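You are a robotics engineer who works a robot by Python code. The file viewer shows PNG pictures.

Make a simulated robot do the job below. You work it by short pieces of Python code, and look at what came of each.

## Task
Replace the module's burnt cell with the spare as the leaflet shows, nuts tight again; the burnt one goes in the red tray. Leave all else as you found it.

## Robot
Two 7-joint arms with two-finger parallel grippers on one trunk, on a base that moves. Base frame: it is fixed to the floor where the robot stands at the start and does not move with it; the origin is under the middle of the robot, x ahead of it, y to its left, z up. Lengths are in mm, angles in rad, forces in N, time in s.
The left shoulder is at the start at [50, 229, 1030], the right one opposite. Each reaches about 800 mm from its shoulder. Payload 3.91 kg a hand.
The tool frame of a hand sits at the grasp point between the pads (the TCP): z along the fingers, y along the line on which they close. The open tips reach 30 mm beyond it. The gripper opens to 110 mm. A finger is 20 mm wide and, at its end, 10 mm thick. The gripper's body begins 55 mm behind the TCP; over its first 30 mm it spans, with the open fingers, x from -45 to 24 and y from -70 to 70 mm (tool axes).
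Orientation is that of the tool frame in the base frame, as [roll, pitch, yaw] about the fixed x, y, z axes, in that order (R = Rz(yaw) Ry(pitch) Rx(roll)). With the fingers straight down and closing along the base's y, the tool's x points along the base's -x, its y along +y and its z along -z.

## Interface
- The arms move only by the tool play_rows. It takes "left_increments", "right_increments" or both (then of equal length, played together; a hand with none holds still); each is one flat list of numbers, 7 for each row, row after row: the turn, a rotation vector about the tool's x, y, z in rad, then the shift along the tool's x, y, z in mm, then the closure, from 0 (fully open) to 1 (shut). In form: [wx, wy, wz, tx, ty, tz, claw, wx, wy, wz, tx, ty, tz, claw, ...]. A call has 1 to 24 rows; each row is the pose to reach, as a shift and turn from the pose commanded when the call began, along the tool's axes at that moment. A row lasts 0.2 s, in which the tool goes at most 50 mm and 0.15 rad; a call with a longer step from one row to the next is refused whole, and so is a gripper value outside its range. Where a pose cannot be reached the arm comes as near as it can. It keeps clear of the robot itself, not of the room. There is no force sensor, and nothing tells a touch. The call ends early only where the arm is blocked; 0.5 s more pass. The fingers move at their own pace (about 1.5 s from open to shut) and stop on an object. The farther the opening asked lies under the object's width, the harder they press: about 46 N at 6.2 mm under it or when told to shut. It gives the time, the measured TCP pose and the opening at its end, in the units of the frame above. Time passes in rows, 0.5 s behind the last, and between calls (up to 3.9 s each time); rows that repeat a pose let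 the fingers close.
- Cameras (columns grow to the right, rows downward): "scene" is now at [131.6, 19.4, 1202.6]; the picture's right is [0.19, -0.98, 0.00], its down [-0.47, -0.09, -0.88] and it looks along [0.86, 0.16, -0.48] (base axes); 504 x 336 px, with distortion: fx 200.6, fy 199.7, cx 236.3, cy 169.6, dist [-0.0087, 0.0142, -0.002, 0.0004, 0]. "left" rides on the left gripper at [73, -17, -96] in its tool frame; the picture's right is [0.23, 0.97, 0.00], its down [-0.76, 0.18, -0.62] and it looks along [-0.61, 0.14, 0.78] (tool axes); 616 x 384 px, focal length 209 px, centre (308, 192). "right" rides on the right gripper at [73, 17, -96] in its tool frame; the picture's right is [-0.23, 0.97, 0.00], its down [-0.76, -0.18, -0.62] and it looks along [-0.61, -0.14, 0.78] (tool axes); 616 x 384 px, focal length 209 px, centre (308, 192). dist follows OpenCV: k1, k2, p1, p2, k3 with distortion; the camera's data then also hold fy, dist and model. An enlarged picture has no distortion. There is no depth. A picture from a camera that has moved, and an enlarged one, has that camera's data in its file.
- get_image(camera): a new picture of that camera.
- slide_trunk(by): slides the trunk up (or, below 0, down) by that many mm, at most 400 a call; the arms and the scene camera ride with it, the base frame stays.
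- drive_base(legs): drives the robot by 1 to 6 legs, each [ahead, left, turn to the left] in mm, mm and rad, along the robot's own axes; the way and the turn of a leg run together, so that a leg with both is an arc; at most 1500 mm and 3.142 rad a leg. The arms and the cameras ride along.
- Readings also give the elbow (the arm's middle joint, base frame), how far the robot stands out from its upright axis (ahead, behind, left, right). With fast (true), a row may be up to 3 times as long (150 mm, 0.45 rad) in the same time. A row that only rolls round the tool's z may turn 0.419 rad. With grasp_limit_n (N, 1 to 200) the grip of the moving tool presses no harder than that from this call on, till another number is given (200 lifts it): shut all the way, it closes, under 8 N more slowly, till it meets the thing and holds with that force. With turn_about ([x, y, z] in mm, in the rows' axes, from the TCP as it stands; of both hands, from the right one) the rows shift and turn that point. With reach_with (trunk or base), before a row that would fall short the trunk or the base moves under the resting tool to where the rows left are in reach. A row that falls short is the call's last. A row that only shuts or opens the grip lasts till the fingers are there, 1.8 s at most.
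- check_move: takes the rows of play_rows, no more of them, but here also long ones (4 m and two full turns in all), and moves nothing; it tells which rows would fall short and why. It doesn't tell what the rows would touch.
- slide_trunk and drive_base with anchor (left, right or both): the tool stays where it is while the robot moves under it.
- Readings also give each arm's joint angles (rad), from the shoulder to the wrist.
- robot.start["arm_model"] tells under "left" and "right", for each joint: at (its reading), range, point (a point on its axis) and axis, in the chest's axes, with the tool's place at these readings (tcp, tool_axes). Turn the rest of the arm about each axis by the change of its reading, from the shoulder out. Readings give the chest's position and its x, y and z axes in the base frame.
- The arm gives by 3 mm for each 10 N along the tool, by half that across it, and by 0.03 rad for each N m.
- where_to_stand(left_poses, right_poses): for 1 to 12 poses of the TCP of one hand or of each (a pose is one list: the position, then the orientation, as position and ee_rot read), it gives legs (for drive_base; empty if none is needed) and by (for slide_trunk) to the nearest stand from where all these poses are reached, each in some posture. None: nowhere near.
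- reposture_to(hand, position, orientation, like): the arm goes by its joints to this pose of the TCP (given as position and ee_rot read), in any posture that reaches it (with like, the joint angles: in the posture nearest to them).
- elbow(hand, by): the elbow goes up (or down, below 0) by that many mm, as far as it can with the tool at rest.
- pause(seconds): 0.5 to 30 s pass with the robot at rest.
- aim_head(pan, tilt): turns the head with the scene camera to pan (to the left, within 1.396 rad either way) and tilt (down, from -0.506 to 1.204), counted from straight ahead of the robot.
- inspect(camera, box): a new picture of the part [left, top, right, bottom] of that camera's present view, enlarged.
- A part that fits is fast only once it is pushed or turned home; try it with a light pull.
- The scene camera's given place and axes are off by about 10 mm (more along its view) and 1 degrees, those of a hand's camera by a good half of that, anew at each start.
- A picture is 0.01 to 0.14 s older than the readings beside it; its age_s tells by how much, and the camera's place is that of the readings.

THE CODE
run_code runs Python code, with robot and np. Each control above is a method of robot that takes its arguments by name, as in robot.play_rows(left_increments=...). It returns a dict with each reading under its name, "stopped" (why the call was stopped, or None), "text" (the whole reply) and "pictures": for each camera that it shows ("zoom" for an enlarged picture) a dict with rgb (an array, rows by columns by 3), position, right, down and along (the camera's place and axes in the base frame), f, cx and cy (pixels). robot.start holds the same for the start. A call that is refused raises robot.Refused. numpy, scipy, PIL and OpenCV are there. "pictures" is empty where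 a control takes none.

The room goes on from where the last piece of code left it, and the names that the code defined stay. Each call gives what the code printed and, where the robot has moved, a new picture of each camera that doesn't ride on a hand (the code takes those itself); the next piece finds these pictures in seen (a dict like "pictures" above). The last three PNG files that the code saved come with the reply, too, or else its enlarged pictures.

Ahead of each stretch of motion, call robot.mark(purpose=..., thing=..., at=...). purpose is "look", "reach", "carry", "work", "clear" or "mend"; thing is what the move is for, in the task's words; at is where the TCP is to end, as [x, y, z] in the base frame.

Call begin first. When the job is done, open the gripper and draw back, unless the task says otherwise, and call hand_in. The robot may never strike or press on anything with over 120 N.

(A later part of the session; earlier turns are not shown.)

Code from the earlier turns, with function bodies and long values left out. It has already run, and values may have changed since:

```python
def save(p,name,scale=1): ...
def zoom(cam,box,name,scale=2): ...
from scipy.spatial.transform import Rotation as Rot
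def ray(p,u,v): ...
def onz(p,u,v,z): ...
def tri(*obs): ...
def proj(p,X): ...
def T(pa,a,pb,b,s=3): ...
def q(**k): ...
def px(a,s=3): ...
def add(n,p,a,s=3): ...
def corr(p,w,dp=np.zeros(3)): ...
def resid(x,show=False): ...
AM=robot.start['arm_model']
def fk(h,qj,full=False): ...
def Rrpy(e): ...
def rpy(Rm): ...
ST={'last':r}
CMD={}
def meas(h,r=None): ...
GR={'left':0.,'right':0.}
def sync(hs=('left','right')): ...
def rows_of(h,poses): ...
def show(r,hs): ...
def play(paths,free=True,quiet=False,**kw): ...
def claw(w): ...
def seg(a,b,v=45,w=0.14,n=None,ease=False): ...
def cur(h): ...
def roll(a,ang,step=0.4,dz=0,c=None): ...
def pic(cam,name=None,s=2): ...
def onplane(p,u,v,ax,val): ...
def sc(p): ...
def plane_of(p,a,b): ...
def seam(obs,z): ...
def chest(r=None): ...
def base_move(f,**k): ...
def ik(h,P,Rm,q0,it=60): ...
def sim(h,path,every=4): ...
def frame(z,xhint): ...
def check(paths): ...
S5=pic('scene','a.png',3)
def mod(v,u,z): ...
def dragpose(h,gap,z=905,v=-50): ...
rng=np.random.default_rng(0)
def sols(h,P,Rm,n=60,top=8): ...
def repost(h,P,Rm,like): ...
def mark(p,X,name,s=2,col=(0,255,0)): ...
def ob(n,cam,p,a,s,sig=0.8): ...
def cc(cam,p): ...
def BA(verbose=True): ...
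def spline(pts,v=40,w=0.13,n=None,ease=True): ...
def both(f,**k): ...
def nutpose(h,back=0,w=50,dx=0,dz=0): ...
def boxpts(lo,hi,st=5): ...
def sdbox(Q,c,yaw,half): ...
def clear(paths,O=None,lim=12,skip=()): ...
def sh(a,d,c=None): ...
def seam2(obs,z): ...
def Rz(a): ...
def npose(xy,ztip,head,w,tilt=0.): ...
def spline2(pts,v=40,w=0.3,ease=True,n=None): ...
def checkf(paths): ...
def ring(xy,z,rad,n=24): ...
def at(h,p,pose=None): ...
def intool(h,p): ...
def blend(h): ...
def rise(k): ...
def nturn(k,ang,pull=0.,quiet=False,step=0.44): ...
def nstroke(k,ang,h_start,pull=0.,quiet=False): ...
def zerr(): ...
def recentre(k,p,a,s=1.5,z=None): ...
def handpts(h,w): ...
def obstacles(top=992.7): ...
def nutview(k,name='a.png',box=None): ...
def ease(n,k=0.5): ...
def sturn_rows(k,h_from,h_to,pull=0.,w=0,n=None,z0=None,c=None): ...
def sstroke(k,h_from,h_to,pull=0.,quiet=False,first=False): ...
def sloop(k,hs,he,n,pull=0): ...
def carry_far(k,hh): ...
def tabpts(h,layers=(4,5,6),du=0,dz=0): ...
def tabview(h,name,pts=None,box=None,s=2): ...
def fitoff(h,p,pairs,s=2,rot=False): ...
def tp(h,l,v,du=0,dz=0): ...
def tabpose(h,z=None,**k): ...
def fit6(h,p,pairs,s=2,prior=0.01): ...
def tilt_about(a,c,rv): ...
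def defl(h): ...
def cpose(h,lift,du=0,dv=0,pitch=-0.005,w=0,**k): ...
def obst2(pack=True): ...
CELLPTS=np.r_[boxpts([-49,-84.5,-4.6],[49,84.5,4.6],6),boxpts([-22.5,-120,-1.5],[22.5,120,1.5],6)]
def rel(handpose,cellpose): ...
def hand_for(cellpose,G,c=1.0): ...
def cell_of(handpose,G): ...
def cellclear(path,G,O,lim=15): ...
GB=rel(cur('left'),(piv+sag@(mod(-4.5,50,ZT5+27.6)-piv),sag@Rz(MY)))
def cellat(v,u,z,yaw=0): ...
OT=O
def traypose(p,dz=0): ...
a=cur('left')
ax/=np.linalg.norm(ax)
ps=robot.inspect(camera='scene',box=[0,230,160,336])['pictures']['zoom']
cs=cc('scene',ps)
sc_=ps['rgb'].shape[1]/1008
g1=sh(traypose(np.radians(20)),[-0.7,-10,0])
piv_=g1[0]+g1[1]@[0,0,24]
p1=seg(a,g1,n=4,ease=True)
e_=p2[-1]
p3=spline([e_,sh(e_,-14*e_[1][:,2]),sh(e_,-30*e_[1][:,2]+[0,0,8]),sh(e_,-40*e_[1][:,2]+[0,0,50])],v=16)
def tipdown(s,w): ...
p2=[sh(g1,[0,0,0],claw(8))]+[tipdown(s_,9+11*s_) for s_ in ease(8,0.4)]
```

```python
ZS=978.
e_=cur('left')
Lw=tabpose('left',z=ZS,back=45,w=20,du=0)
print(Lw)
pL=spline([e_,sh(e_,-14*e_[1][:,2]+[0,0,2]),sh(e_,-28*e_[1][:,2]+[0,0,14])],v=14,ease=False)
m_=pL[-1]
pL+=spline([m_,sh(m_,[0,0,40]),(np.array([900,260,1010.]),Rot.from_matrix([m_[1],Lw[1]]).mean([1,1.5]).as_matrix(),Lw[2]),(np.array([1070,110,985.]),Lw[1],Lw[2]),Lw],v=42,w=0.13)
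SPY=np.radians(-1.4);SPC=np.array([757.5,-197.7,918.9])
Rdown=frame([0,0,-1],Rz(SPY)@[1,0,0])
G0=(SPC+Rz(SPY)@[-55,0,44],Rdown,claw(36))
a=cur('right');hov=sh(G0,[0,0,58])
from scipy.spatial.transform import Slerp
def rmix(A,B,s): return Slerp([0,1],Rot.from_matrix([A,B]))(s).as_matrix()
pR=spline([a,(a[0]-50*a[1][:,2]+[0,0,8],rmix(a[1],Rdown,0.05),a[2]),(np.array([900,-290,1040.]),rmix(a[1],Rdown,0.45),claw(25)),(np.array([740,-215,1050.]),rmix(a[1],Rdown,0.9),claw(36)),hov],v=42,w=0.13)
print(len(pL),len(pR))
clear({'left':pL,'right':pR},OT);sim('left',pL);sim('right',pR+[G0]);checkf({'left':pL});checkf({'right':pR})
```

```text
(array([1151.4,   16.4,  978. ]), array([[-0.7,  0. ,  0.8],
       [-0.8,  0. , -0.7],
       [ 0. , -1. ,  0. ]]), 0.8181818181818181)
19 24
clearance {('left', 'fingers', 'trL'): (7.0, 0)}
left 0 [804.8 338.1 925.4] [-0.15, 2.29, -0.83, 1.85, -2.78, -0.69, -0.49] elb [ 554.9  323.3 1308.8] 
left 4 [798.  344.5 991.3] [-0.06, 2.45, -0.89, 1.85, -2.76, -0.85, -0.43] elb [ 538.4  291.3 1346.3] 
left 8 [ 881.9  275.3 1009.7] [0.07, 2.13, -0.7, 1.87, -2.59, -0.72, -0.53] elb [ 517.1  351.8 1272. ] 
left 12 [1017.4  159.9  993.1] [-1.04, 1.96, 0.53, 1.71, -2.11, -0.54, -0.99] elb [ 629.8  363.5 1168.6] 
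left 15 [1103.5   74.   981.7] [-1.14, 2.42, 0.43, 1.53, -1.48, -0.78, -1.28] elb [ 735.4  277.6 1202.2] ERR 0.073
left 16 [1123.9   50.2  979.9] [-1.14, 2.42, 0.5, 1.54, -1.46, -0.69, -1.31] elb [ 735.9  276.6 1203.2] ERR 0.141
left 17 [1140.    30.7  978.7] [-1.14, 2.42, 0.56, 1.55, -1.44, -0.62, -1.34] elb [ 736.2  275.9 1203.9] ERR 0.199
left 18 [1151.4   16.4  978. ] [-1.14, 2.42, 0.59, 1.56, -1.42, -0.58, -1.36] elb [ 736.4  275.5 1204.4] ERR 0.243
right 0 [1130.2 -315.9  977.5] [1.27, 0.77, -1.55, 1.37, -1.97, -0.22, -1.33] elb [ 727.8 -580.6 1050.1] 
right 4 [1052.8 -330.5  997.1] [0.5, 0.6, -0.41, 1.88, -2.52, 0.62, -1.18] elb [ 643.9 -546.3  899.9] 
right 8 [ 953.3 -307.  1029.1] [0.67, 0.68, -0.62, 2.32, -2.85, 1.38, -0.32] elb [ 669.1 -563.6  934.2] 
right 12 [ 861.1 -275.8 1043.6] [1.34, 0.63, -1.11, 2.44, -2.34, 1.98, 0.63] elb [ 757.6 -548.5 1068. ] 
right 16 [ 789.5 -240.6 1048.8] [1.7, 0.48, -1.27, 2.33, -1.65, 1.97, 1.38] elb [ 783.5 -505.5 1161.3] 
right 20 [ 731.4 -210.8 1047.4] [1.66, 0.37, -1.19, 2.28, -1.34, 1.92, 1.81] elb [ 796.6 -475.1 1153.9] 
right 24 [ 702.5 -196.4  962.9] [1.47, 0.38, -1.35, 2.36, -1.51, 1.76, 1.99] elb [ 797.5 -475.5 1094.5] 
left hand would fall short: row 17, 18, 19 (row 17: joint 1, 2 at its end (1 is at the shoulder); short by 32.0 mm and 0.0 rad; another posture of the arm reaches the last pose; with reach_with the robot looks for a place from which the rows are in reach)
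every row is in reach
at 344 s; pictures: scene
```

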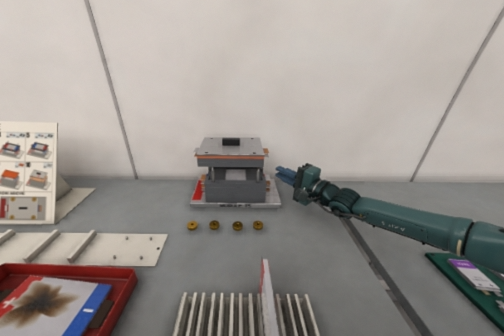

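```python
pL=spline([e_,sh(e_,-14*e_[1][:,2]+[0,0,2]),sh(e_,-28*e_[1][:,2]+[0,0,14])],v=14,ease=False)
m_=pL[-1]
pL+=spline([m_,(m_[0]+[0,0,35],rmix(m_[1],Lw[1],0.35),m_[2]),(np.array([830,335,988.]),rmix(m_[1],Lw[1],0.9),Lw[2]),(np.array([930,270,988.]),Lw[1],Lw[2]),(np.array([1070,110,982.]),Lw[1],Lw[2]),Lw],v=46,w=0.135)
hov=sh(G0,[0,0,50])
pR=spline([a,(a[0]-50*a[1][:,2]+[0,0,6],rmix(a[1],Rdown,0.12),a[2]),(np.array([920,-290,1010.]),rmix(a[1],Rdown,0.6),claw(25)),(np.array([750,-222,1024.]),rmix(a[1],Rdown,0.95),claw(36)),hov],v=42,w=0.135)
print(len(pL),len(pR))
clear({'left':pL,'right':pR},OT);sim('left',pL);sim('right',pR+[G0]);checkf({'left':pL});checkf({'right':pR})
```

```text
27 23
clearance {('left', 'fingers', 'trL'): (7.0, 0)}
left 0 [804.8 338.1 925.4] [-0.15, 2.29, -0.83, 1.85, -2.78, -0.69, -0.49] elb [ 554.9  323.3 1308.8] 
left 4 [798.  344.6 965.1] [-0.02, 2.33, -0.92, 1.84, -2.75, -0.82, -0.51] elb [ 528.3  317.7 1320. ] 
left 8 [799.4 344.2 986.4] [0.21, 2.19, -1.08, 1.79, -2.64, -0.96, -0.65] elb [ 486.1  344.5 1282.9] 
left 12 [832.6 334.  988. ] [0.4, 1.93, -1.19, 1.7, -2.45, -1.11, -0.82] elb [ 483.3  378.3 1207.2] 
left 16 [963.2 238.6 987.5] [0.47, 1.51, -0.83, 1.67, -2.72, -0.65, -0.62] elb [ 540.2  389.7 1094.2] 
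left 20 [1057.6  124.6  982.6] [0.98, 1.14, -1.21, 1.57, -2.83, -0.34, -0.58] elb [ 638.6  353.4 1042.4] 
left 24 [1129.5   41.6  979.1] [1.12, 0.82, -1.3, 1.33, -2.86, -0.25, -0.57] elb [ 717.3  292.4 1025.4] 
left 26 [1151.4   16.4  978. ] [1.16, 0.71, -1.33, 1.23, -2.86, -0.25, -0.57] elb [ 739.3  267.6 1024.2] 
right 0 [1136.5 -310.2  976. ] [1.26, 0.74, -1.53, 1.34, -1.96, -0.2, -1.34] elb [ 732.6 -573.9 1046.5] 
right 4 [1089.3 -333.7  983.4] [0.59, 0.55, -0.45, 1.72, -2.52, 0.59, -1.18] elb [ 666.1 -532.3  904.8] 
right 8 [1014.4 -319.   996.3] [0.75, 0.67, -0.71, 2.07, -2.83, 1.24, -0.26] elb [ 684.2 -561.5  946.5] 
right 12 [ 921.7 -290.5 1009.8] [1.05, 0.56, -0.9, 2.22, -2.54, 1.95, 0.37] elb [ 743.4 -531.7  996.3] 
right 16 [ 824.9 -255.4 1020.7] [1.54, 0.55, -1.24, 2.23, -1.74, 1.96, 1.28] elb [ 776.8 -525.3 1117.9] 
right 20 [ 736.6 -215.3 1022.4] [1.51, 0.4, -1.15, 2.28, -1.4, 1.95, 1.84] elb [ 795.5 -483.4 1108.4] 
right 23 [ 702.5 -196.4  962.9] [1.38, 0.36, -1.28, 2.36, -1.54, 1.85, 2.0] elb [ 796.3 -469.6 1069.8] 
every row is in reach
every row is in reach
at 344 s; pictures: scene
```

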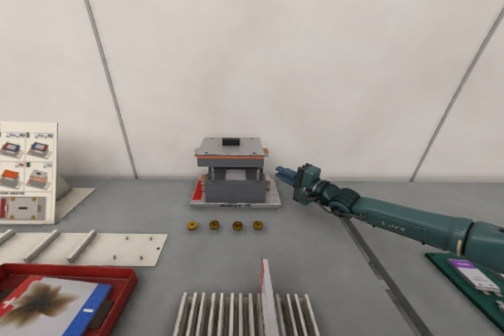

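```python
robot.mark(purpose='clear',thing='burnt cell in the red tray',at=[float(v) for v in pL[4][0]])
r=play({'left':pL[:5]},free=False)
pic('left','l.png',1.5)
robot.mark(purpose='reach',thing='spare cell',at=[float(v) for v in hov[0]])
r=play({'left':pL[5:],'right':pR})
pr=pic('right')
def cellbox(Pc,Rc):
    return np.array([[a,b,c] for a in(-49,49) for b in(-84.5,84.5) for c in(-4.5,4.5)]+[[a,b,0] for a in(-20,20) for b in(-120,120)])@Rc.T+Pc
# cell axes: v (across), u (to + end), normal
RS=np.c_[[0,0,-1],Rz(SPY)@[1,0,0],np.cross([0,0,-1],Rz(SPY)@[1,0,0])]
mark(at('right',pr),cellbox(SPC,RS),'r.png',2)
zoom('scene',[0,230,160,336],'s.png',1.5)
```

```text
left t 345.7 pos [798.5 344.5 966.1] err [ 0.5 -0.1  1. ] rerr [0. 1. 2.] open 20.5 q [-0.11, 2.38, -0.92, 1.84, -2.62, -0.85, -0.6]
STOPPED stopped in row 6 (right hand): the arm was blocked; the commanded pose is now the measured one
left t 348.3 pos [799.2 343.7 987.5] err [-352.2  327.3    9.5] rerr [309. 352. -12.] open 20.5 q [0.12, 2.21, -1.06, 1.79, -2.52, -1.02, -0.74]
right t 348.3 pos [1098.8 -332.4  984.3] err [ 396.3 -136.   -28.6] rerr [ -729. -1458.  1492.] open 14.5 q [0.68, 0.64, -0.61, 1.65, -2.43, 0.44, -1.2]
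time_s: 348.3
left_position: [799.2, 343.7, 987.5]
left_ee_rot: [-2.039, -0.001, -2.3]
left_opening: 20.5
left_joint angles: [0.12, 2.211, -1.063, 1.787, -2.519, -1.021, -0.735]
left_elbow: [499.5, 338.7, 1289.4]
right_position: [1098.8, -332.4, 984.3]
right_ee_rot: [1.705, -0.199, 2.011]
right_opening: 14.5
right_joint angles: [0.682, 0.644, -0.607, 1.653, -2.429, 0.445, -1.196]
right_elbow: [675.2, -557.5, 929.6]
left joints allow a turn about the tool's z of: [2.443, -4.014]
right joints allow a turn about the tool's z of: [3.665, -2.443]
trunk travel left (down, up): [-338.0, 165.0]
robot x, y, heading: [457.0, -149.3, -0.011]
stands out: [679.0, 295.0, 662.0, 480.0]
chest position: [456.7, -147.2, 1118.7]
chest axes: [[0.9999, -0.0111, -0.0001], [0.0111, 0.9999, 0.0001], [0.0001, -0.0001, 1.0]]
head pan, tilt: [0.0, 0.499]
stopped in row 6 (right hand): the arm was blocked; the commanded pose is now the measured one
Traceback (most recent call last):
  File "code101", line 6, in <module>
    r=play({'left':pL[5:],'right':pR})
  File "code17", line 34, in play
    print('STOPPED',r['stopped']);show(r,paths);print(r['text']);sync(list(paths));raise RuntimeError('stopped')
                                                                                   ^^^^^^^^^^^^^^^^^^^^^^^^^^^^^
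RuntimeError: stopped
at 348 s; pictures: scene, l.png
```

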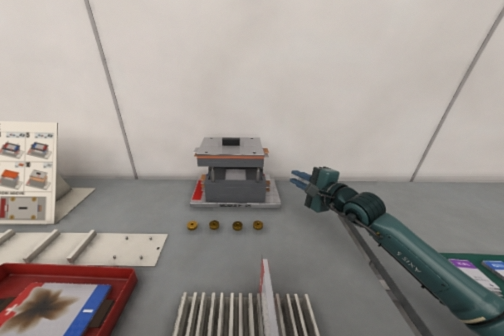

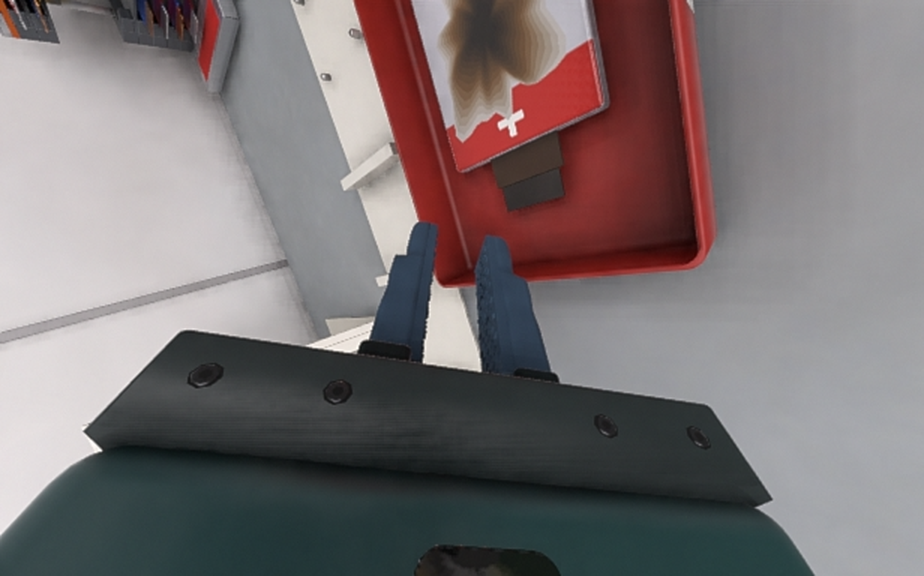

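```python
GR['right']=claw(14.5);GR['left']=claw(20)
pz=zoom('scene',[384,220,504,336],'s.png',2)
print(proj(cc('scene',pic('scene','s2.png',2)),np.array([[675,-557,929.6],[675,-557,862.5]])))
for nm in ['S0','S1','S2','S3','S5']:
    p_=globals()[nm];print(nm,p_['position'],p_['along'])
save(S5,'o.png',2)
```

```text
[[647.9 445.2]
 [586.  453.7]]
S0 [ 131.6   19.4 1202.6] [ 0.9  0.2 -0.5]
S1 [ 131.7   19.5 1402. ] [ 0.9  0.2 -0.5]
S2 [  90.8   -0.1 1342. ] [ 0.4 -0.  -0.9]
S3 [ 452.1 -120.6 1397.1] [ 0.9  0.  -0.5]
S5 [ 587.3 -150.5 1396.9] [ 0.9  0.  -0.5]
at 348 s; pictures: s.png, s2.png, o.png
```

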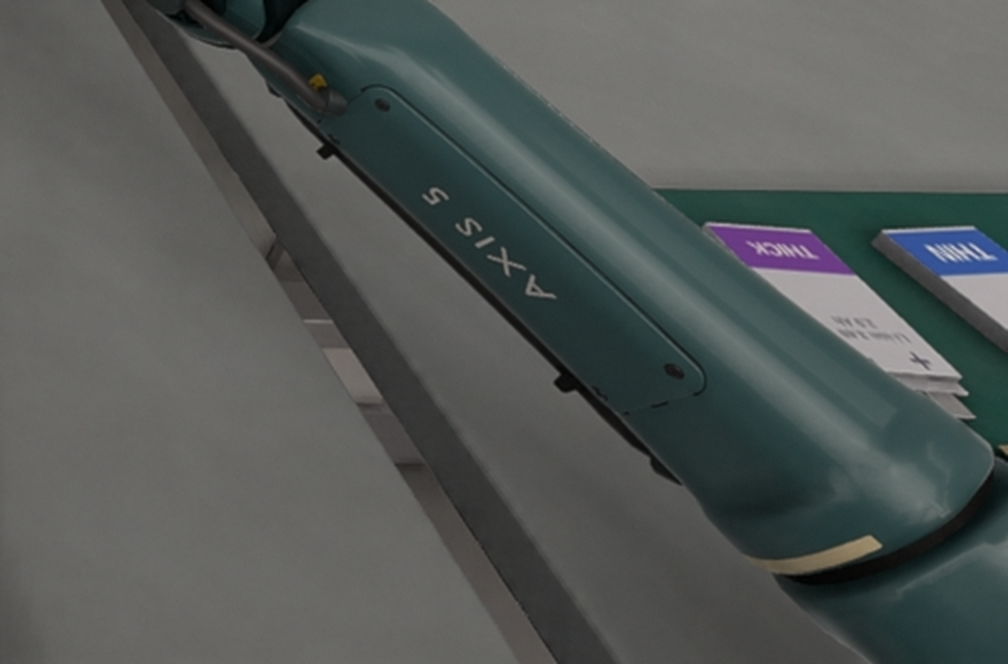

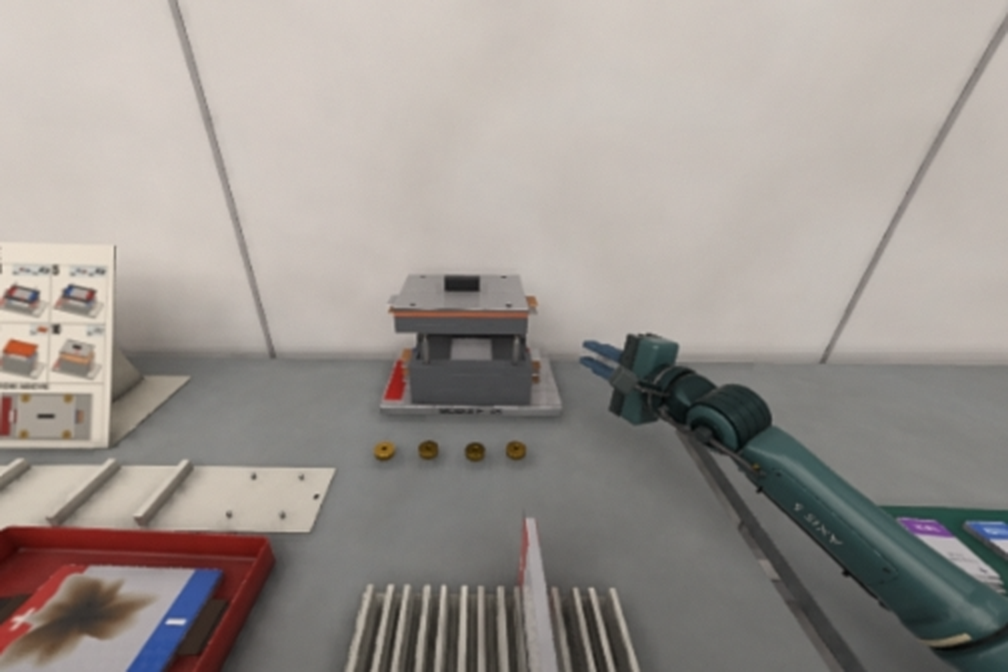

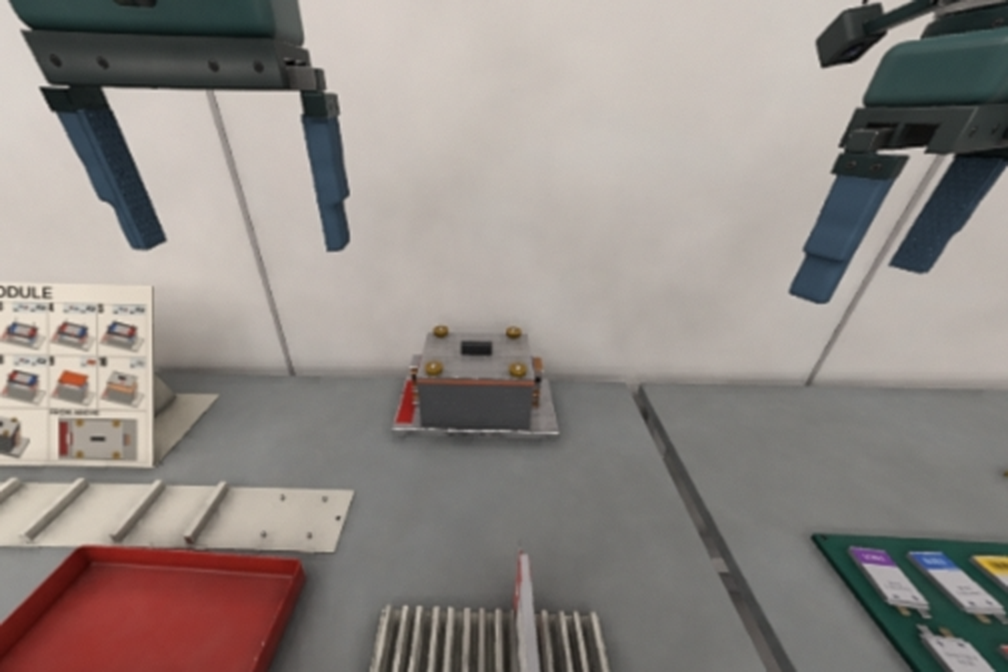

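```python
def fkw(h,qj):
    c,A=chest();p_,R_,J_=fk(h,qj,True);return A@p_+c,A@R_,[A@j+c for j in J_]
def jpath(h,q0,q1,c,n=12,O=None):
    out=[]
    for s_ in np.linspace(0,1,n+1):
        P,Rm,J=fkw(h,(1-s_)*np.array(q0)+s_*np.array(q1));out.append((P,Rm,c));print('%.2f'%s_,P,'z',np.round(Rm[:,2],2).tolist(),'elb',J[3],'wr',J[5])
    return out
def elbz(h,path,q0=None):
    qj=ST['last'][h+'_joint angles'] if q0 is None else q0;zs=[];es=[]
    for P,Rm,_ in path:
        qj,e=ik(h,P,Rm,qj);zs.append(fkw(h,qj)[2][3][2]);es.append(e)
    print(h,'elbow z',np.round(zs).astype(int).tolist(),'max err %.3f'%max(es),'q end',np.round(qj,2).tolist());return qj
o=sols('right',hov[0],hov[1],top=10)
q0=ST['last']['right_joint angles']
print(fkw('right',q0)[2])
```

```text
right 0.2 [1.64, 0.37, -1.29, 2.32, -1.31, 1.75, 1.99] elb [ 797.5 -475.4 1144. ]
[array([ 504.9, -312.3, 1118.7]), array([ 504.2, -376.7, 1118.7]), array([ 550.4, -433.1, 1061. ]), array([ 675.4, -555.6,  931.3]), array([ 765.1, -519.5,  948.3]), array([ 931.2, -418.5, 1009.9]), array([ 979.9, -393.9, 1002.6])]
at 348 s; pictures: none, as the robot has not moved
```

```python
qh=o[0][1]
jp=jpath('right',q0,qh,claw(15));clear({'right':jp},OT)
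hov2=sh(G0,[0,0,75]);qh2,e=ik('right',hov2[0],hov2[1],qh);print(qh2,e)
```

```text
0.00 [1099.3 -333.6  985. ] z [0.88, 0.45, -0.13] elb [ 675.4 -555.6  931.3] wr [ 931.2 -418.5 1009.9]
0.08 [1084. -287. 1006.] z [0.82, 0.54, -0.18] elb [ 692.5 -549.3  942. ] wr [ 927.5 -389.3 1039.7]
0.17 [1061.1 -242.6 1024.3] z [0.75, 0.63, -0.23] elb [ 708.7 -542.9  954.3] wr [ 919.5 -361.3 1068.3]
0.25 [1031.1 -202.  1038.9] z [0.65, 0.7, -0.3] elb [ 724.  -536.4  968.2] wr [ 907.5 -335.  1095.1]
0.33 [ 995.  -167.2 1049.2] z [0.54, 0.75, -0.37] elb [ 738.1 -529.8  983.5] wr [ 891.9 -310.3 1119.7]
0.42 [ 954.4 -139.5 1054.8] z [0.43, 0.78, -0.46] elb [ 751.1 -523.2 1000.2] wr [ 873.1 -287.7 1141.6]
0.50 [ 911.2 -120.4 1055.4] z [0.31, 0.77, -0.55] elb [ 762.6 -516.5 1018.1] wr [ 851.8 -267.2 1160.4]
0.58 [ 867.3 -110.6 1051.7] z [0.2, 0.73, -0.65] elb [ 772.7 -509.7 1037.2] wr [ 828.4 -249.  1176. ]
0.67 [ 824.8 -110.5 1044.5] z [0.11, 0.65, -0.76] elb [ 781.2 -502.9 1057.2] wr [ 803.7 -233.2 1188.1]
0.75 [ 785.9 -120.1 1035.2] z [0.04, 0.53, -0.85] elb [ 788.  -496.1 1078. ] wr [ 778.1 -220.  1196.7]
0.83 [ 751.9 -138.5 1025.6] z [-0.0, 0.37, -0.93] elb [ 793.  -489.2 1099.6] wr [ 752.3 -209.5 1201.9]
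0.92 [ 723.9 -164.5 1017.5] z [-0.02, 0.2, -0.98] elb [ 796.2 -482.3 1121.6] wr [ 727.  -201.5 1203.9]
1.00 [ 702.5 -196.4 1012.9] z [-0.0, 0.0, -1.0] elb [ 797.5 -475.4 1144. ] wr [ 702.5 -196.3 1202.9]
clearance {}
[ 1.7  0.4 -1.2  2.3 -1.2  1.8  2. ] 1.596872522265983e-05
at 348 s; pictures: none, as the robot has not moved
```

```python
def jposes(h,q0,q1,c0,c1,n):
    out=[]
    for s_ in np.arange(1,n+1)/n:
        P,Rm,J=fkw(h,(1-s_)*np.array(q0)+s_*np.array(q1));out.append((P,Rm,c0+(c1-c0)*s_))
    return out
a=cur('right');jp=jposes('right',q0,qh,a[2],claw(36),6)
jp=[sh(p_,d_) for p_,d_ in zip(jp[:-1],[[-25,-25,0],[-25,-35,0],[-15,-40,0],[0,-35,0],[0,-20,0]])]
pR=spline([a]+jp+[hov],v=42,w=0.135);print(len(pR))
elbz('right',pR+[G0]);clear({'right':pR},OT,lim=40);checkf({'right':pR})
a=cur('left')
pL=spline([a,(np.array([830,335,988.]),rmix(a[1],Lw[1],0.8),Lw[2]),(np.array([930,270,988.]),Lw[1],Lw[2]),(np.array([1070,110,982.]),Lw[1],Lw[2]),Lw],v=42,w=0.135)
elbz('left',pL);checkf({'left':pL});print(len(pL))
```

```text
28
right elbow z [930, 930, 929, 929, 927, 925, 922, 922, 923, 923, 922, 925, 929, 931, 935, 942, 946, 948, 955, 959, 978, 995, 1016, 1034, 1050, 1055, 1066, 1074, 1040] max err 0.000 q end [1.28, 0.32, -1.2, 2.36, -1.58, 1.96, 2.0]
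clearance {('right', 'fingers', 'spare'): (15.0, 24)}
every row is in reach
left elbow z [1282, 1270, 1254, 1235, 1216, 1196, 1164, 1126, 1086, 1068, 1061, 1047, 1039, 1032, 1028, 1026, 1025, 1024] max err 0.000 q end [1.16, 0.72, -1.33, 1.23, -2.86, -0.25, -0.58]
every row is in reach
18
at 348 s; pictures: scene
```

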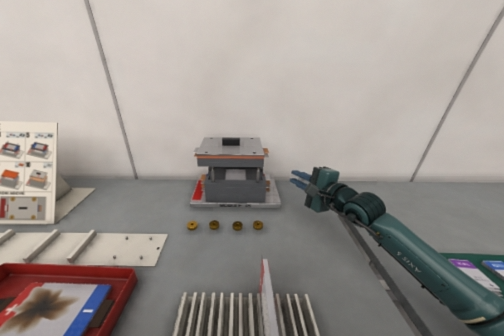

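```python
robot.mark(purpose='mend',thing='right elbow clear of the bench',at=[float(v) for v in cur('right')[0]])
r=robot.elbow(hand='right',by=180);ST['last']=r;print(r['stopped'],r['right_elbow']);show(r,['right'])
elbz('right',pR+[G0]);checkf({'right':pR})
zoom('scene',[384,220,504,336],'s.png',2)
```

```text
None [685.9, -595.0, 993.7]
right t 349.4 pos [1098.9 -332.5  984.8] err [ 0.1 -0.1  0.5] rerr [ 0. -1. -1.] open 14.5 q [0.94, 0.83, -1.04, 1.65, -2.81, 0.3, -0.53]
right elbow z [1000, 1006, 1011, 1017, 1021, 1024, 1026, 1031, 1034, 1036, 1036, 1040, 1044, 1047, 1052, 1060, 1066, 1071, 1082, 1092, 1099, 1107, 1118, 1127, 1135, 1141, 1146, 1149, 1119] max err 0.000 q end [1.56, 0.39, -1.42, 2.36, -1.48, 1.68, 1.98]
every row is in reach
at 349 s; pictures: scene, s.png
```

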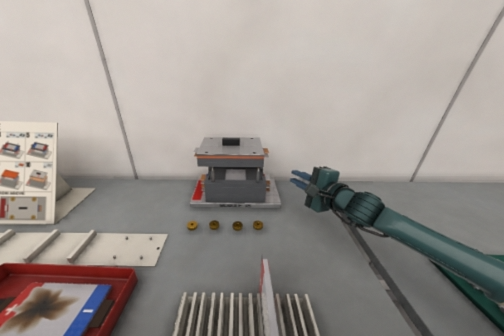

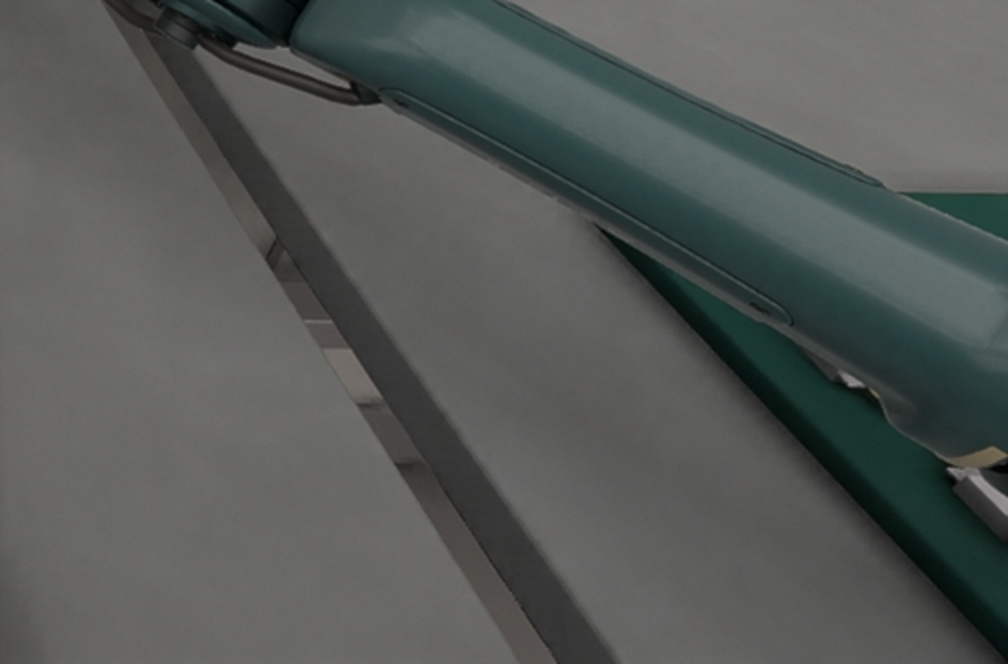

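```python
robot.mark(purpose='reach',thing='spare cell',at=[float(v) for v in hov[0]])
r=play({'left':pL[:7],'right':pR[:7]},free=False);print(r['left_elbow'],r['right_elbow'])
assert r['right_elbow'][2]>990
r=play({'left':pL[7:],'right':pR[7:]});print(r['left_elbow'],r['right_elbow'])
pr=pic('right')
def cellbox(Pc,Rc):
    return np.array([[a,b,c] for a in(-49,49) for b in(-84.5,84.5) for c in(-4.5,4.5)]+[[a,b,0] for a in(-20,20) for b in(-120,120)])@Rc.T+Pc
RS=np.c_[[0,0,-1],Rz(SPY)@[1,0,0],np.cross([0,0,-1],Rz(SPY)@[1,0,0])]
mark(at('right',pr),cellbox(SPC,RS),'r.png',2)
pic('scene','s.png',2)
```

```text
left t 352.3 pos [905.7 292.5 988. ] err [3.  1.6 0. ] rerr [1. 1. 2.] open 20.5 q [0.24, 1.75, -0.84, 1.67, -2.48, -0.91, -0.78]
right t 352.3 pos [1039.4 -269.4 1024. ] err [ 2.8 -1.3 -0. ] rerr [ 2. -1.  0.] open 18.2 q [1.02, 0.86, -1.03, 1.86, -2.26, 0.46, -0.39]
[513.8, 386.2, 1161.2] [693.8, -602.7, 1014.9]
left t 357.2 pos [1151.4   16.   975.6] err [ 0.  -0.4 -2.4] rerr [6. 8. 2.] open 20.5 q [1.26, 0.72, -1.51, 1.22, -2.51, -0.29, -0.82]
right t 357.2 pos [ 704.1 -199.4 1012.5] err [ 1.6 -3.  -0.4] rerr [-4.  0.  4.] open 36.2 q [1.66, 0.39, -1.31, 2.32, -1.31, 1.73, 1.97]
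[746.5, 267.5, 1043.4] [794.9, -480.9, 1152.7]
at 357 s; pictures: scene, r.png, s.png
```

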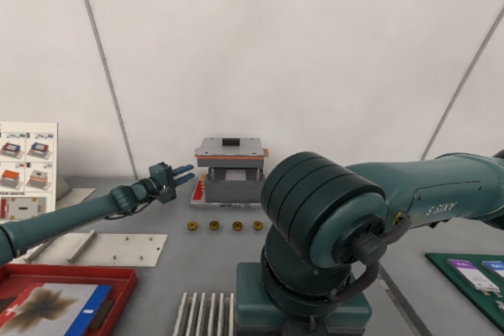

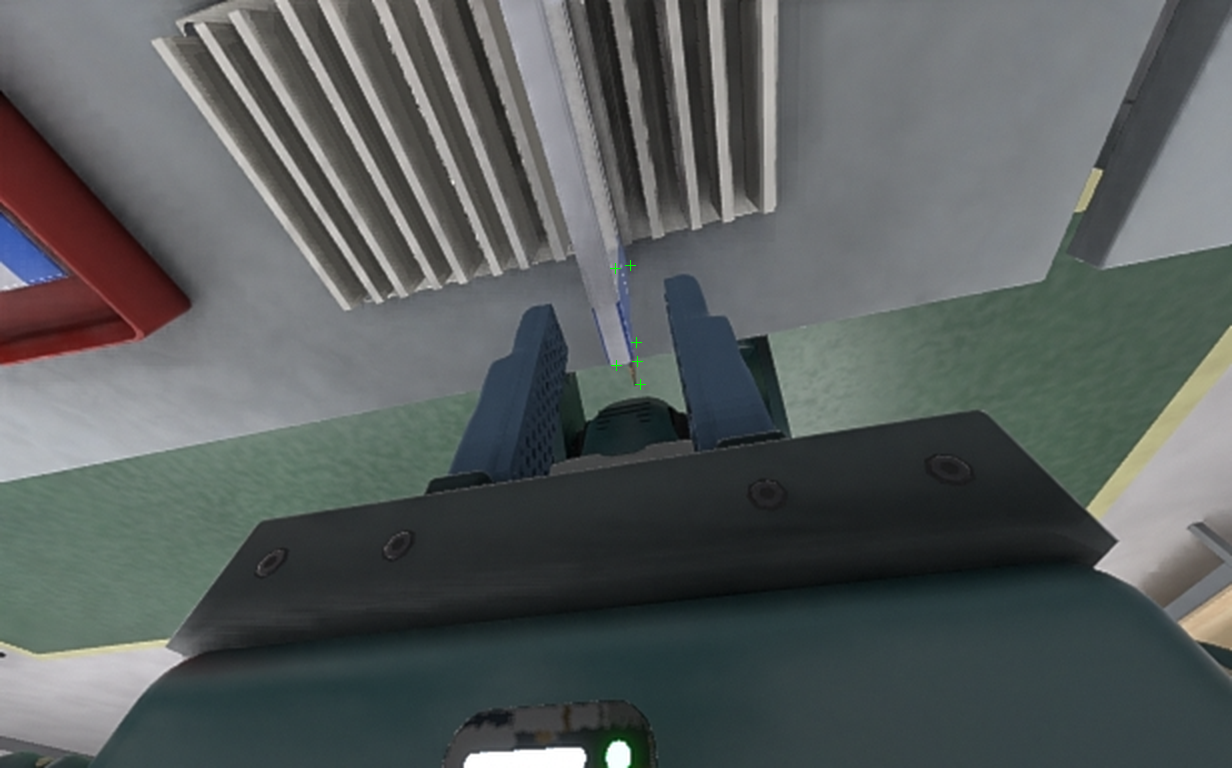

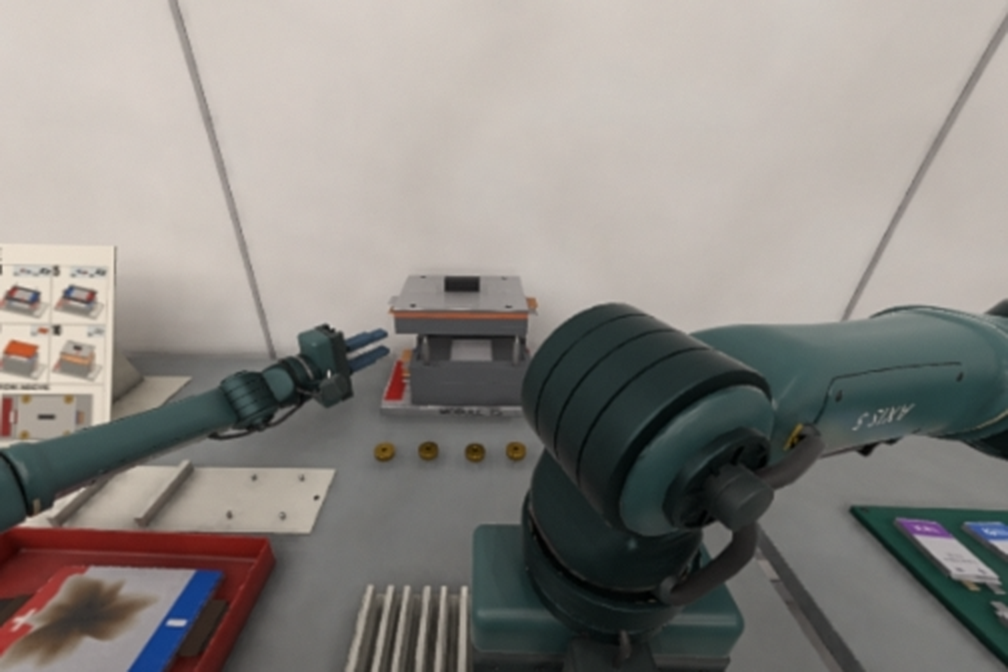

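```python
pz=zoom('right',[230,0,390,210],'r.png',2.5);print(pz['rgb'].shape)
c_=at('right',pr)
for nm,a_ in [('nearL',(611,365)),('nearR',(630,362)),('topL',(499,0)),('topR',(543,0)),('tab',(635,384))]:
    X=onz(c_,*px(a_,2),967.7 if nm!='tab' else 939);print(nm,X,(X-CMD['right'][0])@CMD['right'][1])
print(CMD['right'])
```

```text
(384, 616, 3)
nearL [ 673.4 -189.   967.7] [-30.1  -8.3  45. ]
nearR [ 672.9 -197.   967.7] [-30.4  -0.3  45. ]
topL [ 788.7 -190.6  967.7] [85.2 -9.3 45. ]
topR [ 786.  -201.2  967.7] [82.7  1.4 45. ]
tab [ 638.3 -192.5  939. ] [-65.2  -4.   73.7]
(array([ 703.3, -197.9, 1012.7]), array([[ 1., -0., -0.],
       [-0., -1., -0.],
       [ 0.,  0., -1.]]))
at 357 s; pictures: r.png
```

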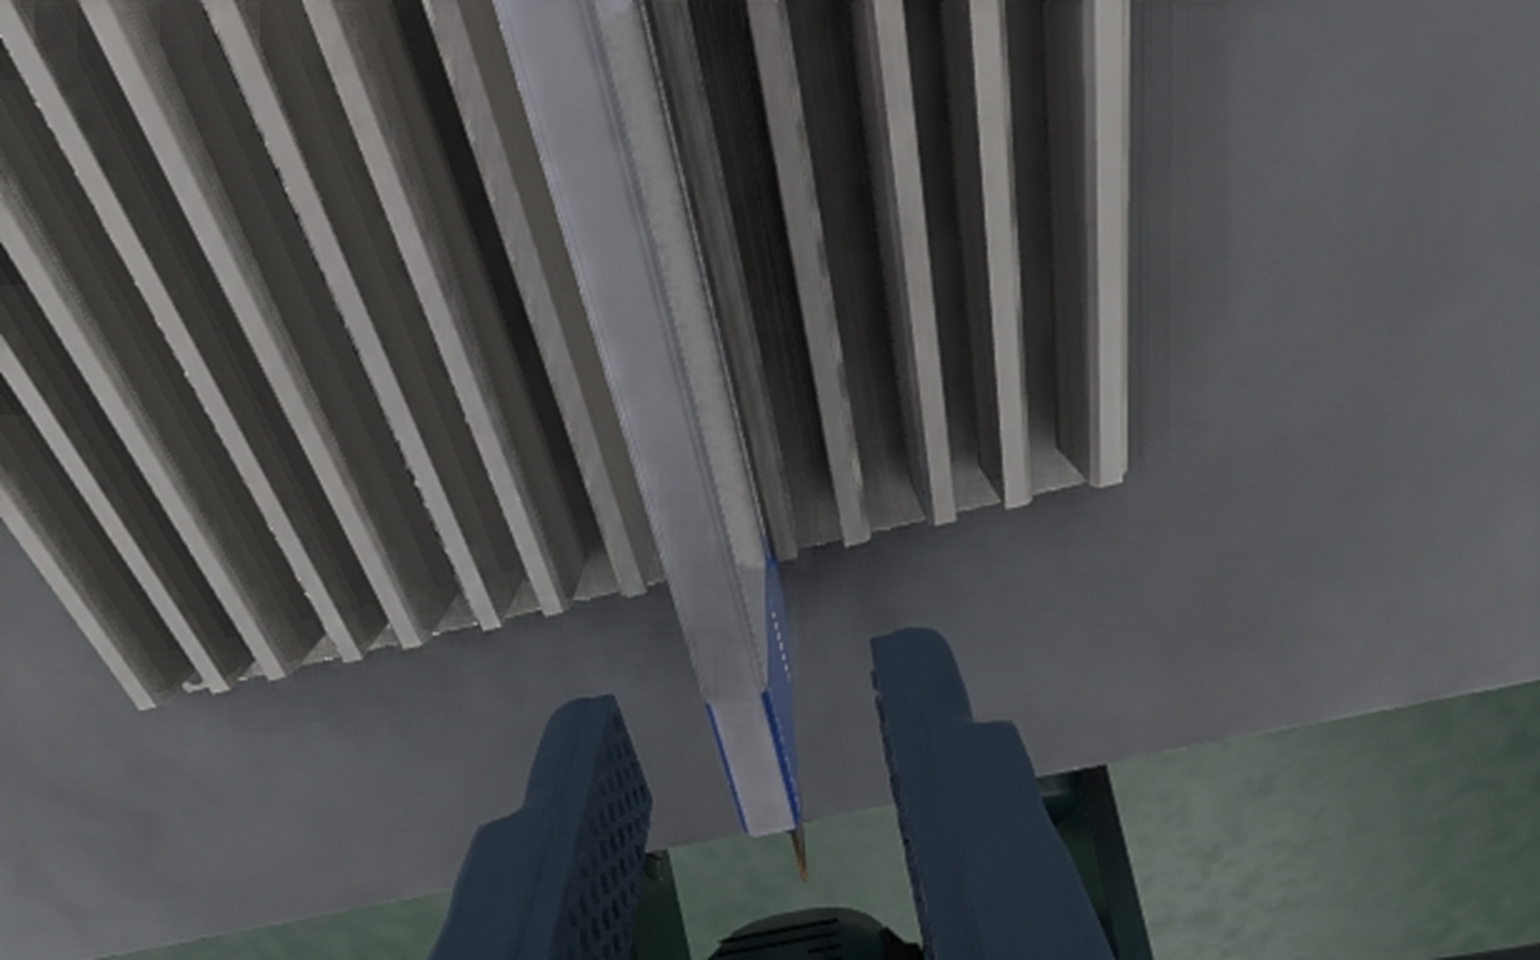

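```python
a=cur('right')
G1=(a[0]+a[1]@[0,-4.3,49.7],a[1],claw(30))
# cell in hand: v along tool z, u along tool x
GS=(np.array([54.3,0,44.0]),np.c_[[0,0,1],[1,0,0],[0,1,0]].astype(float));print(np.linalg.det(GS[1]),cell_of(G1,GS))
SPARE_IN=False;O2=obst2();print(list(O2))
pre=hand_for(cellat(0,-222,ZS),GS);ins=hand_for(cellat(0,-40,ZS),GS);print(pre,ins)
up=sh(G1,[0,0,52],1.0)
pC=spline([sh(G1,[0,0,0],1.0),sh(G1,[0,0,25],1.0),up,(np.array([760,-235,1035.]),rmix(up[1],pre[1],0.12),1.0),(np.array([900,-330,1025.]),rmix(up[1],pre[1],0.6),1.0),(np.array([1060,-420,992.]),rmix(up[1],pre[1],0.97),1.0),pre],v=42,w=0.125)
pI=seg(pre,ins,v=30,ease=True)
print(len(pC),len(pI))
elbz('right',[G1]+pC+pI);clear({'right':pC+pI},O2,lim=20);cellclear(pC+pI,GS,O2,lim=30)
```

```text
1.0 (array([ 757.7, -195. ,  919. ]), array([[-0.,  1., -0.],
       [-0., -0., -1.],
       [-1.,  0.,  0.]]))
['table', 'wall', 'stack', 'base', 'rack', 'tray', 'leaflet', 'rodFL', 'rodFR', 'rodBL', 'rodBR', 'lowtabs', 'pack', 'packtabs', 'nuts']
(array([1149. , -422.1,  978. ]), array([[ 0.,  0.,  1.],
       [ 1.,  0., -0.],
       [ 0.,  1.,  0.]]), 1.0) (array([1152.5, -240.1,  978. ]), array([[ 0.,  0.,  1.],
       [ 1.,  0., -0.],
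       [ 0.,  1.,  0.]]), 1.0)
24 10
right elbow z [1122, 1132, 1145, 1158, 1166, 1169, 1171, 1173, 1175, 1177, 1179, 1180, 1180, 1179, 1177, 1173, 1167, 1169, 1168, 1168, 1168, 1173, 1173, 1173, 1173, 1173, 1173, 1173, 1173, 1186, 1186, 1186, 1186, 1186, 1186] max err 0.431 q end [1.86, 0.59, -2.04, 1.72, -2.85, 0.93, 0.25]
clearance {('right', 'fingers', 'stack'): (10.1, 33), ('right', 'fingers', 'rodFR'): (9.0, 33), ('right', 'fingers', 'pack'): (18.5, 33)}
cell clearance {'table': (23.7, 0), 'rack': (-14.8, 0), 'pack': (22.4, 18), 'rodFR': (8.8, 27), 'packtabs': (28.2, 20), 'stack': (20.5, 33), 'rodBR': (8.8, 33), 'rodFL': (23.2, 33), 'rodBL': (23.2, 33)}
at 357 s; pictures: none, as the robot has not moved
```

```python
def allsols(h,P,Rm,n=80):
    rg=np.array(AM[h]['range']);out=[]
    for _ in range(n):
        qj,e=ik(h,P,Rm,rng.uniform(rg[:,0],rg[:,1]),it=70)
        if e<1e-3: out.append((fkw(h,qj)[2][3],qj))
    out.sort(key=lambda t:(np.sign(t[1][5]),t[0][2]))
    last=None
    for el,qj in out:
        if last is None or abs(last-qj).max()>0.15: print(np.round(el),np.round(qj,2).tolist());last=qj
    return out
print(np.round(AM['right']['range'],2).tolist())
print('pre');o1=allsols('right',*pre[:2]);print('ins');o2=allsols('right',*ins[:2])
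```

```text
[[-1.15, 2.97], [-0.4, 2.57], [-2.57, 2.57], [0.03, 2.51], [-2.86, 2.86], [-2.01, 2.01], [-3.0, 3.0]]
pre
[ 682. -389.  865.] [0.54, 0.03, 0.08, 1.48, 0.18, -0.46, 1.4]
[ 689. -340.  872.] [0.58, -0.14, 0.28, 1.48, 0.32, -0.51, 1.02]
[ 694. -314.  881.] [0.61, -0.23, 0.4, 1.48, 0.38, -0.54, 0.83]
[ 680. -487.  888.] [0.59, 0.38, -0.33, 1.48, -0.19, -0.46, 2.23]
[ 686. -529.  918.] [0.68, 0.54, -0.57, 1.48, -0.33, -0.51, 2.62]
[ 696. -563.  960.] [0.83, 0.68, -0.88, 1.48, -0.42, -0.58, 2.97]
[ 740. -579. 1107.] [1.55, 0.76, -2.0, 1.48, -0.42, -0.83, -2.52]
[ 691. -329.  875.] [0.59, -0.18, 0.33, 1.48, -2.8, 0.52, -2.21]
[ 688. -537.  926.] [0.7, 0.57, -0.63, 1.48, 2.79, 0.52, -0.45]
[ 695. -561.  957.] [0.82, 0.67, -0.85, 1.48, 2.73, 0.58, -0.2]
[ 718. -588. 1038.] [1.2, 0.8, -1.47, 1.48, 2.68, 0.72, 0.29]
[ 725. -588. 1060.] [1.32, 0.8, -1.64, 1.48, 2.69, 0.75, 0.39]
ins
[ 686. -299.  879.] [0.58, -0.25, -0.16, 1.36, -0.67, -0.46, 2.07]
[ 702. -352.  881.] [0.63, -0.06, -0.4, 1.36, -0.7, -0.59, 2.38]
[ 681. -283.  882.] [0.57, -0.31, -0.09, 1.36, -0.64, -0.42, 1.95]
[ 705. -359.  883.] [0.64, -0.04, -0.44, 1.36, -0.7, -0.61, 2.42]
[ 679. -272.  885.] [0.57, -0.35, -0.04, 1.36, -0.62, -0.4, 1.87]
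[ 739. -430.  923.] [0.83, 0.21, -0.86, 1.36, -0.61, -0.81, 2.81]
[ 809. -436. 1142.] [1.69, 0.23, -2.24, 1.36, -0.05, -1.12, -2.46]
[ 697. -335.  879.] [0.61, -0.12, -0.33, 1.36, 2.44, 0.55, -0.85]
[ 719. -391.  895.] [0.71, 0.08, -0.6, 1.36, 2.47, 0.69, -0.55]
at 357 s; pictures: none, as the robot has not moved
```

```python
up=sh(G1,[0,0,60],1.0)
qu,e=ik('right',up[0],up[1],ST['last']['right_joint angles']);print(qu,e)
pre0=sh(pre,[-90,-10,25])
qp,e=ik('right',pre0[0],pre0[1],[1.55,0.76,-2.0,1.48,-0.42,-0.83,-2.52]);print(np.round(qp,2).tolist(),e)
jp=jpath('right',qu,qp,1.0,n=16)
for p_ in jp:
    Pc,Rc=cell_of(p_,GS);Q=CELLPTS@Rc.T+Pc;print(np.round(Q.min(0)),np.round(Q.max(0)),np.round(Rc[:,1],2).tolist())
clear({'right':jp},O2,lim=40);cellclear(jp,GS,O2,lim=60)
pC=spline([pre0,sh(pre,[-25,-8,4]),pre,sh(pre,[0.5,25,0]),ins],v=32)
elbz('right',pC,qp)
```

```text
[ 1.7  0.4 -1.3  2.3 -1.3  1.7  2. ] 1.0594981223219404e-06
[1.64, 1.01, -2.04, 1.91, -0.4, -0.98, -2.65] 1.2200761627987457e-05
0.00 [ 703.4 -193.7 1023. ] z [-0.0, -0.0, -1.0] elb [ 797.1 -473.6 1158.4] wr [ 703.4 -193.3 1213. ]
0.06 [ 695.1 -176.7 1016.4] z [-0.13, 0.11, -0.99] elb [ 793.4 -485.2 1156.2] wr [ 720.3 -197.4 1203.6]
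0.12 [ 691.  -158.7 1014.6] z [-0.24, 0.23, -0.94] elb [ 789.1 -496.6 1154. ] wr [ 737.  -203.1 1193.5]
0.19 [ 692.6 -140.3 1016.9] z [-0.32, 0.37, -0.87] elb [ 784.4 -507.8 1151.8] wr [ 753.4 -210.4 1182.7]
0.25 [ 701.2 -122.7 1022.5] z [-0.36, 0.51, -0.78] elb [ 779.2 -518.9 1149.5] wr [ 769.3 -219.2 1171.3]
0.31 [ 717.5 -107.3 1030.3] z [-0.35, 0.64, -0.68] elb [ 773.5 -529.8 1147.2] wr [ 784.5 -229.6 1159.4]
0.38 [ 741.5  -96.  1039. ] z [-0.3, 0.77, -0.57] elb [ 767.4 -540.4 1144.9] wr [ 799.  -241.5 1146.9]
0.44 [ 772.9  -90.4 1047.4] z [-0.21, 0.87, -0.45] elb [ 760.8 -550.9 1142.5] wr [ 812.5 -254.9 1133.9]
0.50 [ 810.4  -92.1 1054.3] z [-0.08, 0.93, -0.35] elb [ 753.7 -561.1 1140.2] wr [ 824.9 -269.7 1120.4]
0.56 [ 852.3 -102.7 1058.8] z [0.09, 0.96, -0.25] elb [ 746.2 -571.  1137.9] wr [ 836.1 -285.9 1106.5]
0.62 [ 896.3 -123.  1060.1] z [0.27, 0.95, -0.17] elb [ 738.3 -580.7 1135.6] wr [ 845.9 -303.3 1092.3]
0.69 [ 939.9 -153.6 1057.8] z [0.45, 0.89, -0.11] elb [ 730.  -590.  1133.3] wr [ 854.2 -321.9 1077.8]
0.75 [ 980.1 -194.2 1051.9] z [0.63, 0.78, -0.06] elb [ 721.2 -599.1 1131. ] wr [ 860.8 -341.6 1063. ]
0.81 [1014.4 -244.1 1042.8] z [0.78, 0.62, -0.03] elb [ 712.  -607.7 1128.8] wr [ 865.7 -362.3 1048.1]
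0.88 [1040.2 -301.8 1030.9] z [0.9, 0.43, -0.01] elb [ 702.5 -616.1 1126.6] wr [ 868.7 -383.7 1033.1]
0.94 [1055.5 -365.3 1017.3] z [0.98, 0.21, -0.0] elb [ 692.5 -624.  1124.5] wr [ 869.9 -405.8 1018. ]
1.00 [1059.  -432.1 1003. ] z [1.0, -0.02, -0.0] elb [ 682.2 -631.5 1122.4] wr [ 869.  -428.4 1003. ]
[ 638. -202.  930.] [ 878. -188. 1028.] [1.0, -0.02, 0.0]
[ 622. -189.  909.] [ 862. -132. 1025.] [0.97, 0.2, -0.11]
[ 615. -182.  907.] [ 844.  -70. 1025.] [0.9, 0.41, -0.13]
[ 617. -171.  925.] [ 829.  -15. 1025.] [0.82, 0.57, -0.06]
[ 628. -156.  944.] [ 824.   28. 1042.] [0.74, 0.66, 0.09]
[ 649. -139.  955.] [ 828.   54. 1077.] [0.67, 0.68, 0.29]
[ 681. -120.  967.] [ 841.   62. 1116.] [0.6, 0.62, 0.51]
[ 724. -110.  970.] [ 858.   59. 1161.] [0.51, 0.49, 0.71]
[ 779. -108.  974.] [ 875.   44. 1197.] [0.37, 0.35, 0.86]
[ 840. -115.  979.] [ 894.   20. 1220.] [0.2, 0.23, 0.95]
[ 889. -134.  984.] [ 926.   -9. 1228.] [-0.01, 0.18, 0.98]
[ 904. -167.  988.] [ 992.  -39. 1222.] [-0.21, 0.22, 0.95]
[ 924. -211.  991.] [1053.  -70. 1202.] [-0.36, 0.36, 0.86]
[ 950. -268.  993.] [1102. -105. 1168.] [-0.42, 0.56, 0.72]
[ 984. -344.  995.] [1136. -138. 1123.] [-0.36, 0.77, 0.52]
[1022. -423.  997.] [1153. -187. 1067.] [-0.2, 0.94, 0.28]
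[1053. -499.  998.] [1155. -258. 1008.] [0.02, 1.0, -0.0]
clearance {}
cell clearance {'rack': (6.5, 2), 'table': (45.0, 2), 'stack': (50.5, 13), 'rodFR': (31.6, 13), 'pack': (2.0, 15), 'packtabs': (45.2, 15)}
right elbow z [1120, 1117, 1112, 1107, 1106, 1105, 1103, 1100, 1098, 1096, 1094] max err 0.000 q end [1.51, 0.33, -1.95, 1.36, -0.2, -1.09, -2.69]
at 357 s; pictures: none, as the robot has not moved
```

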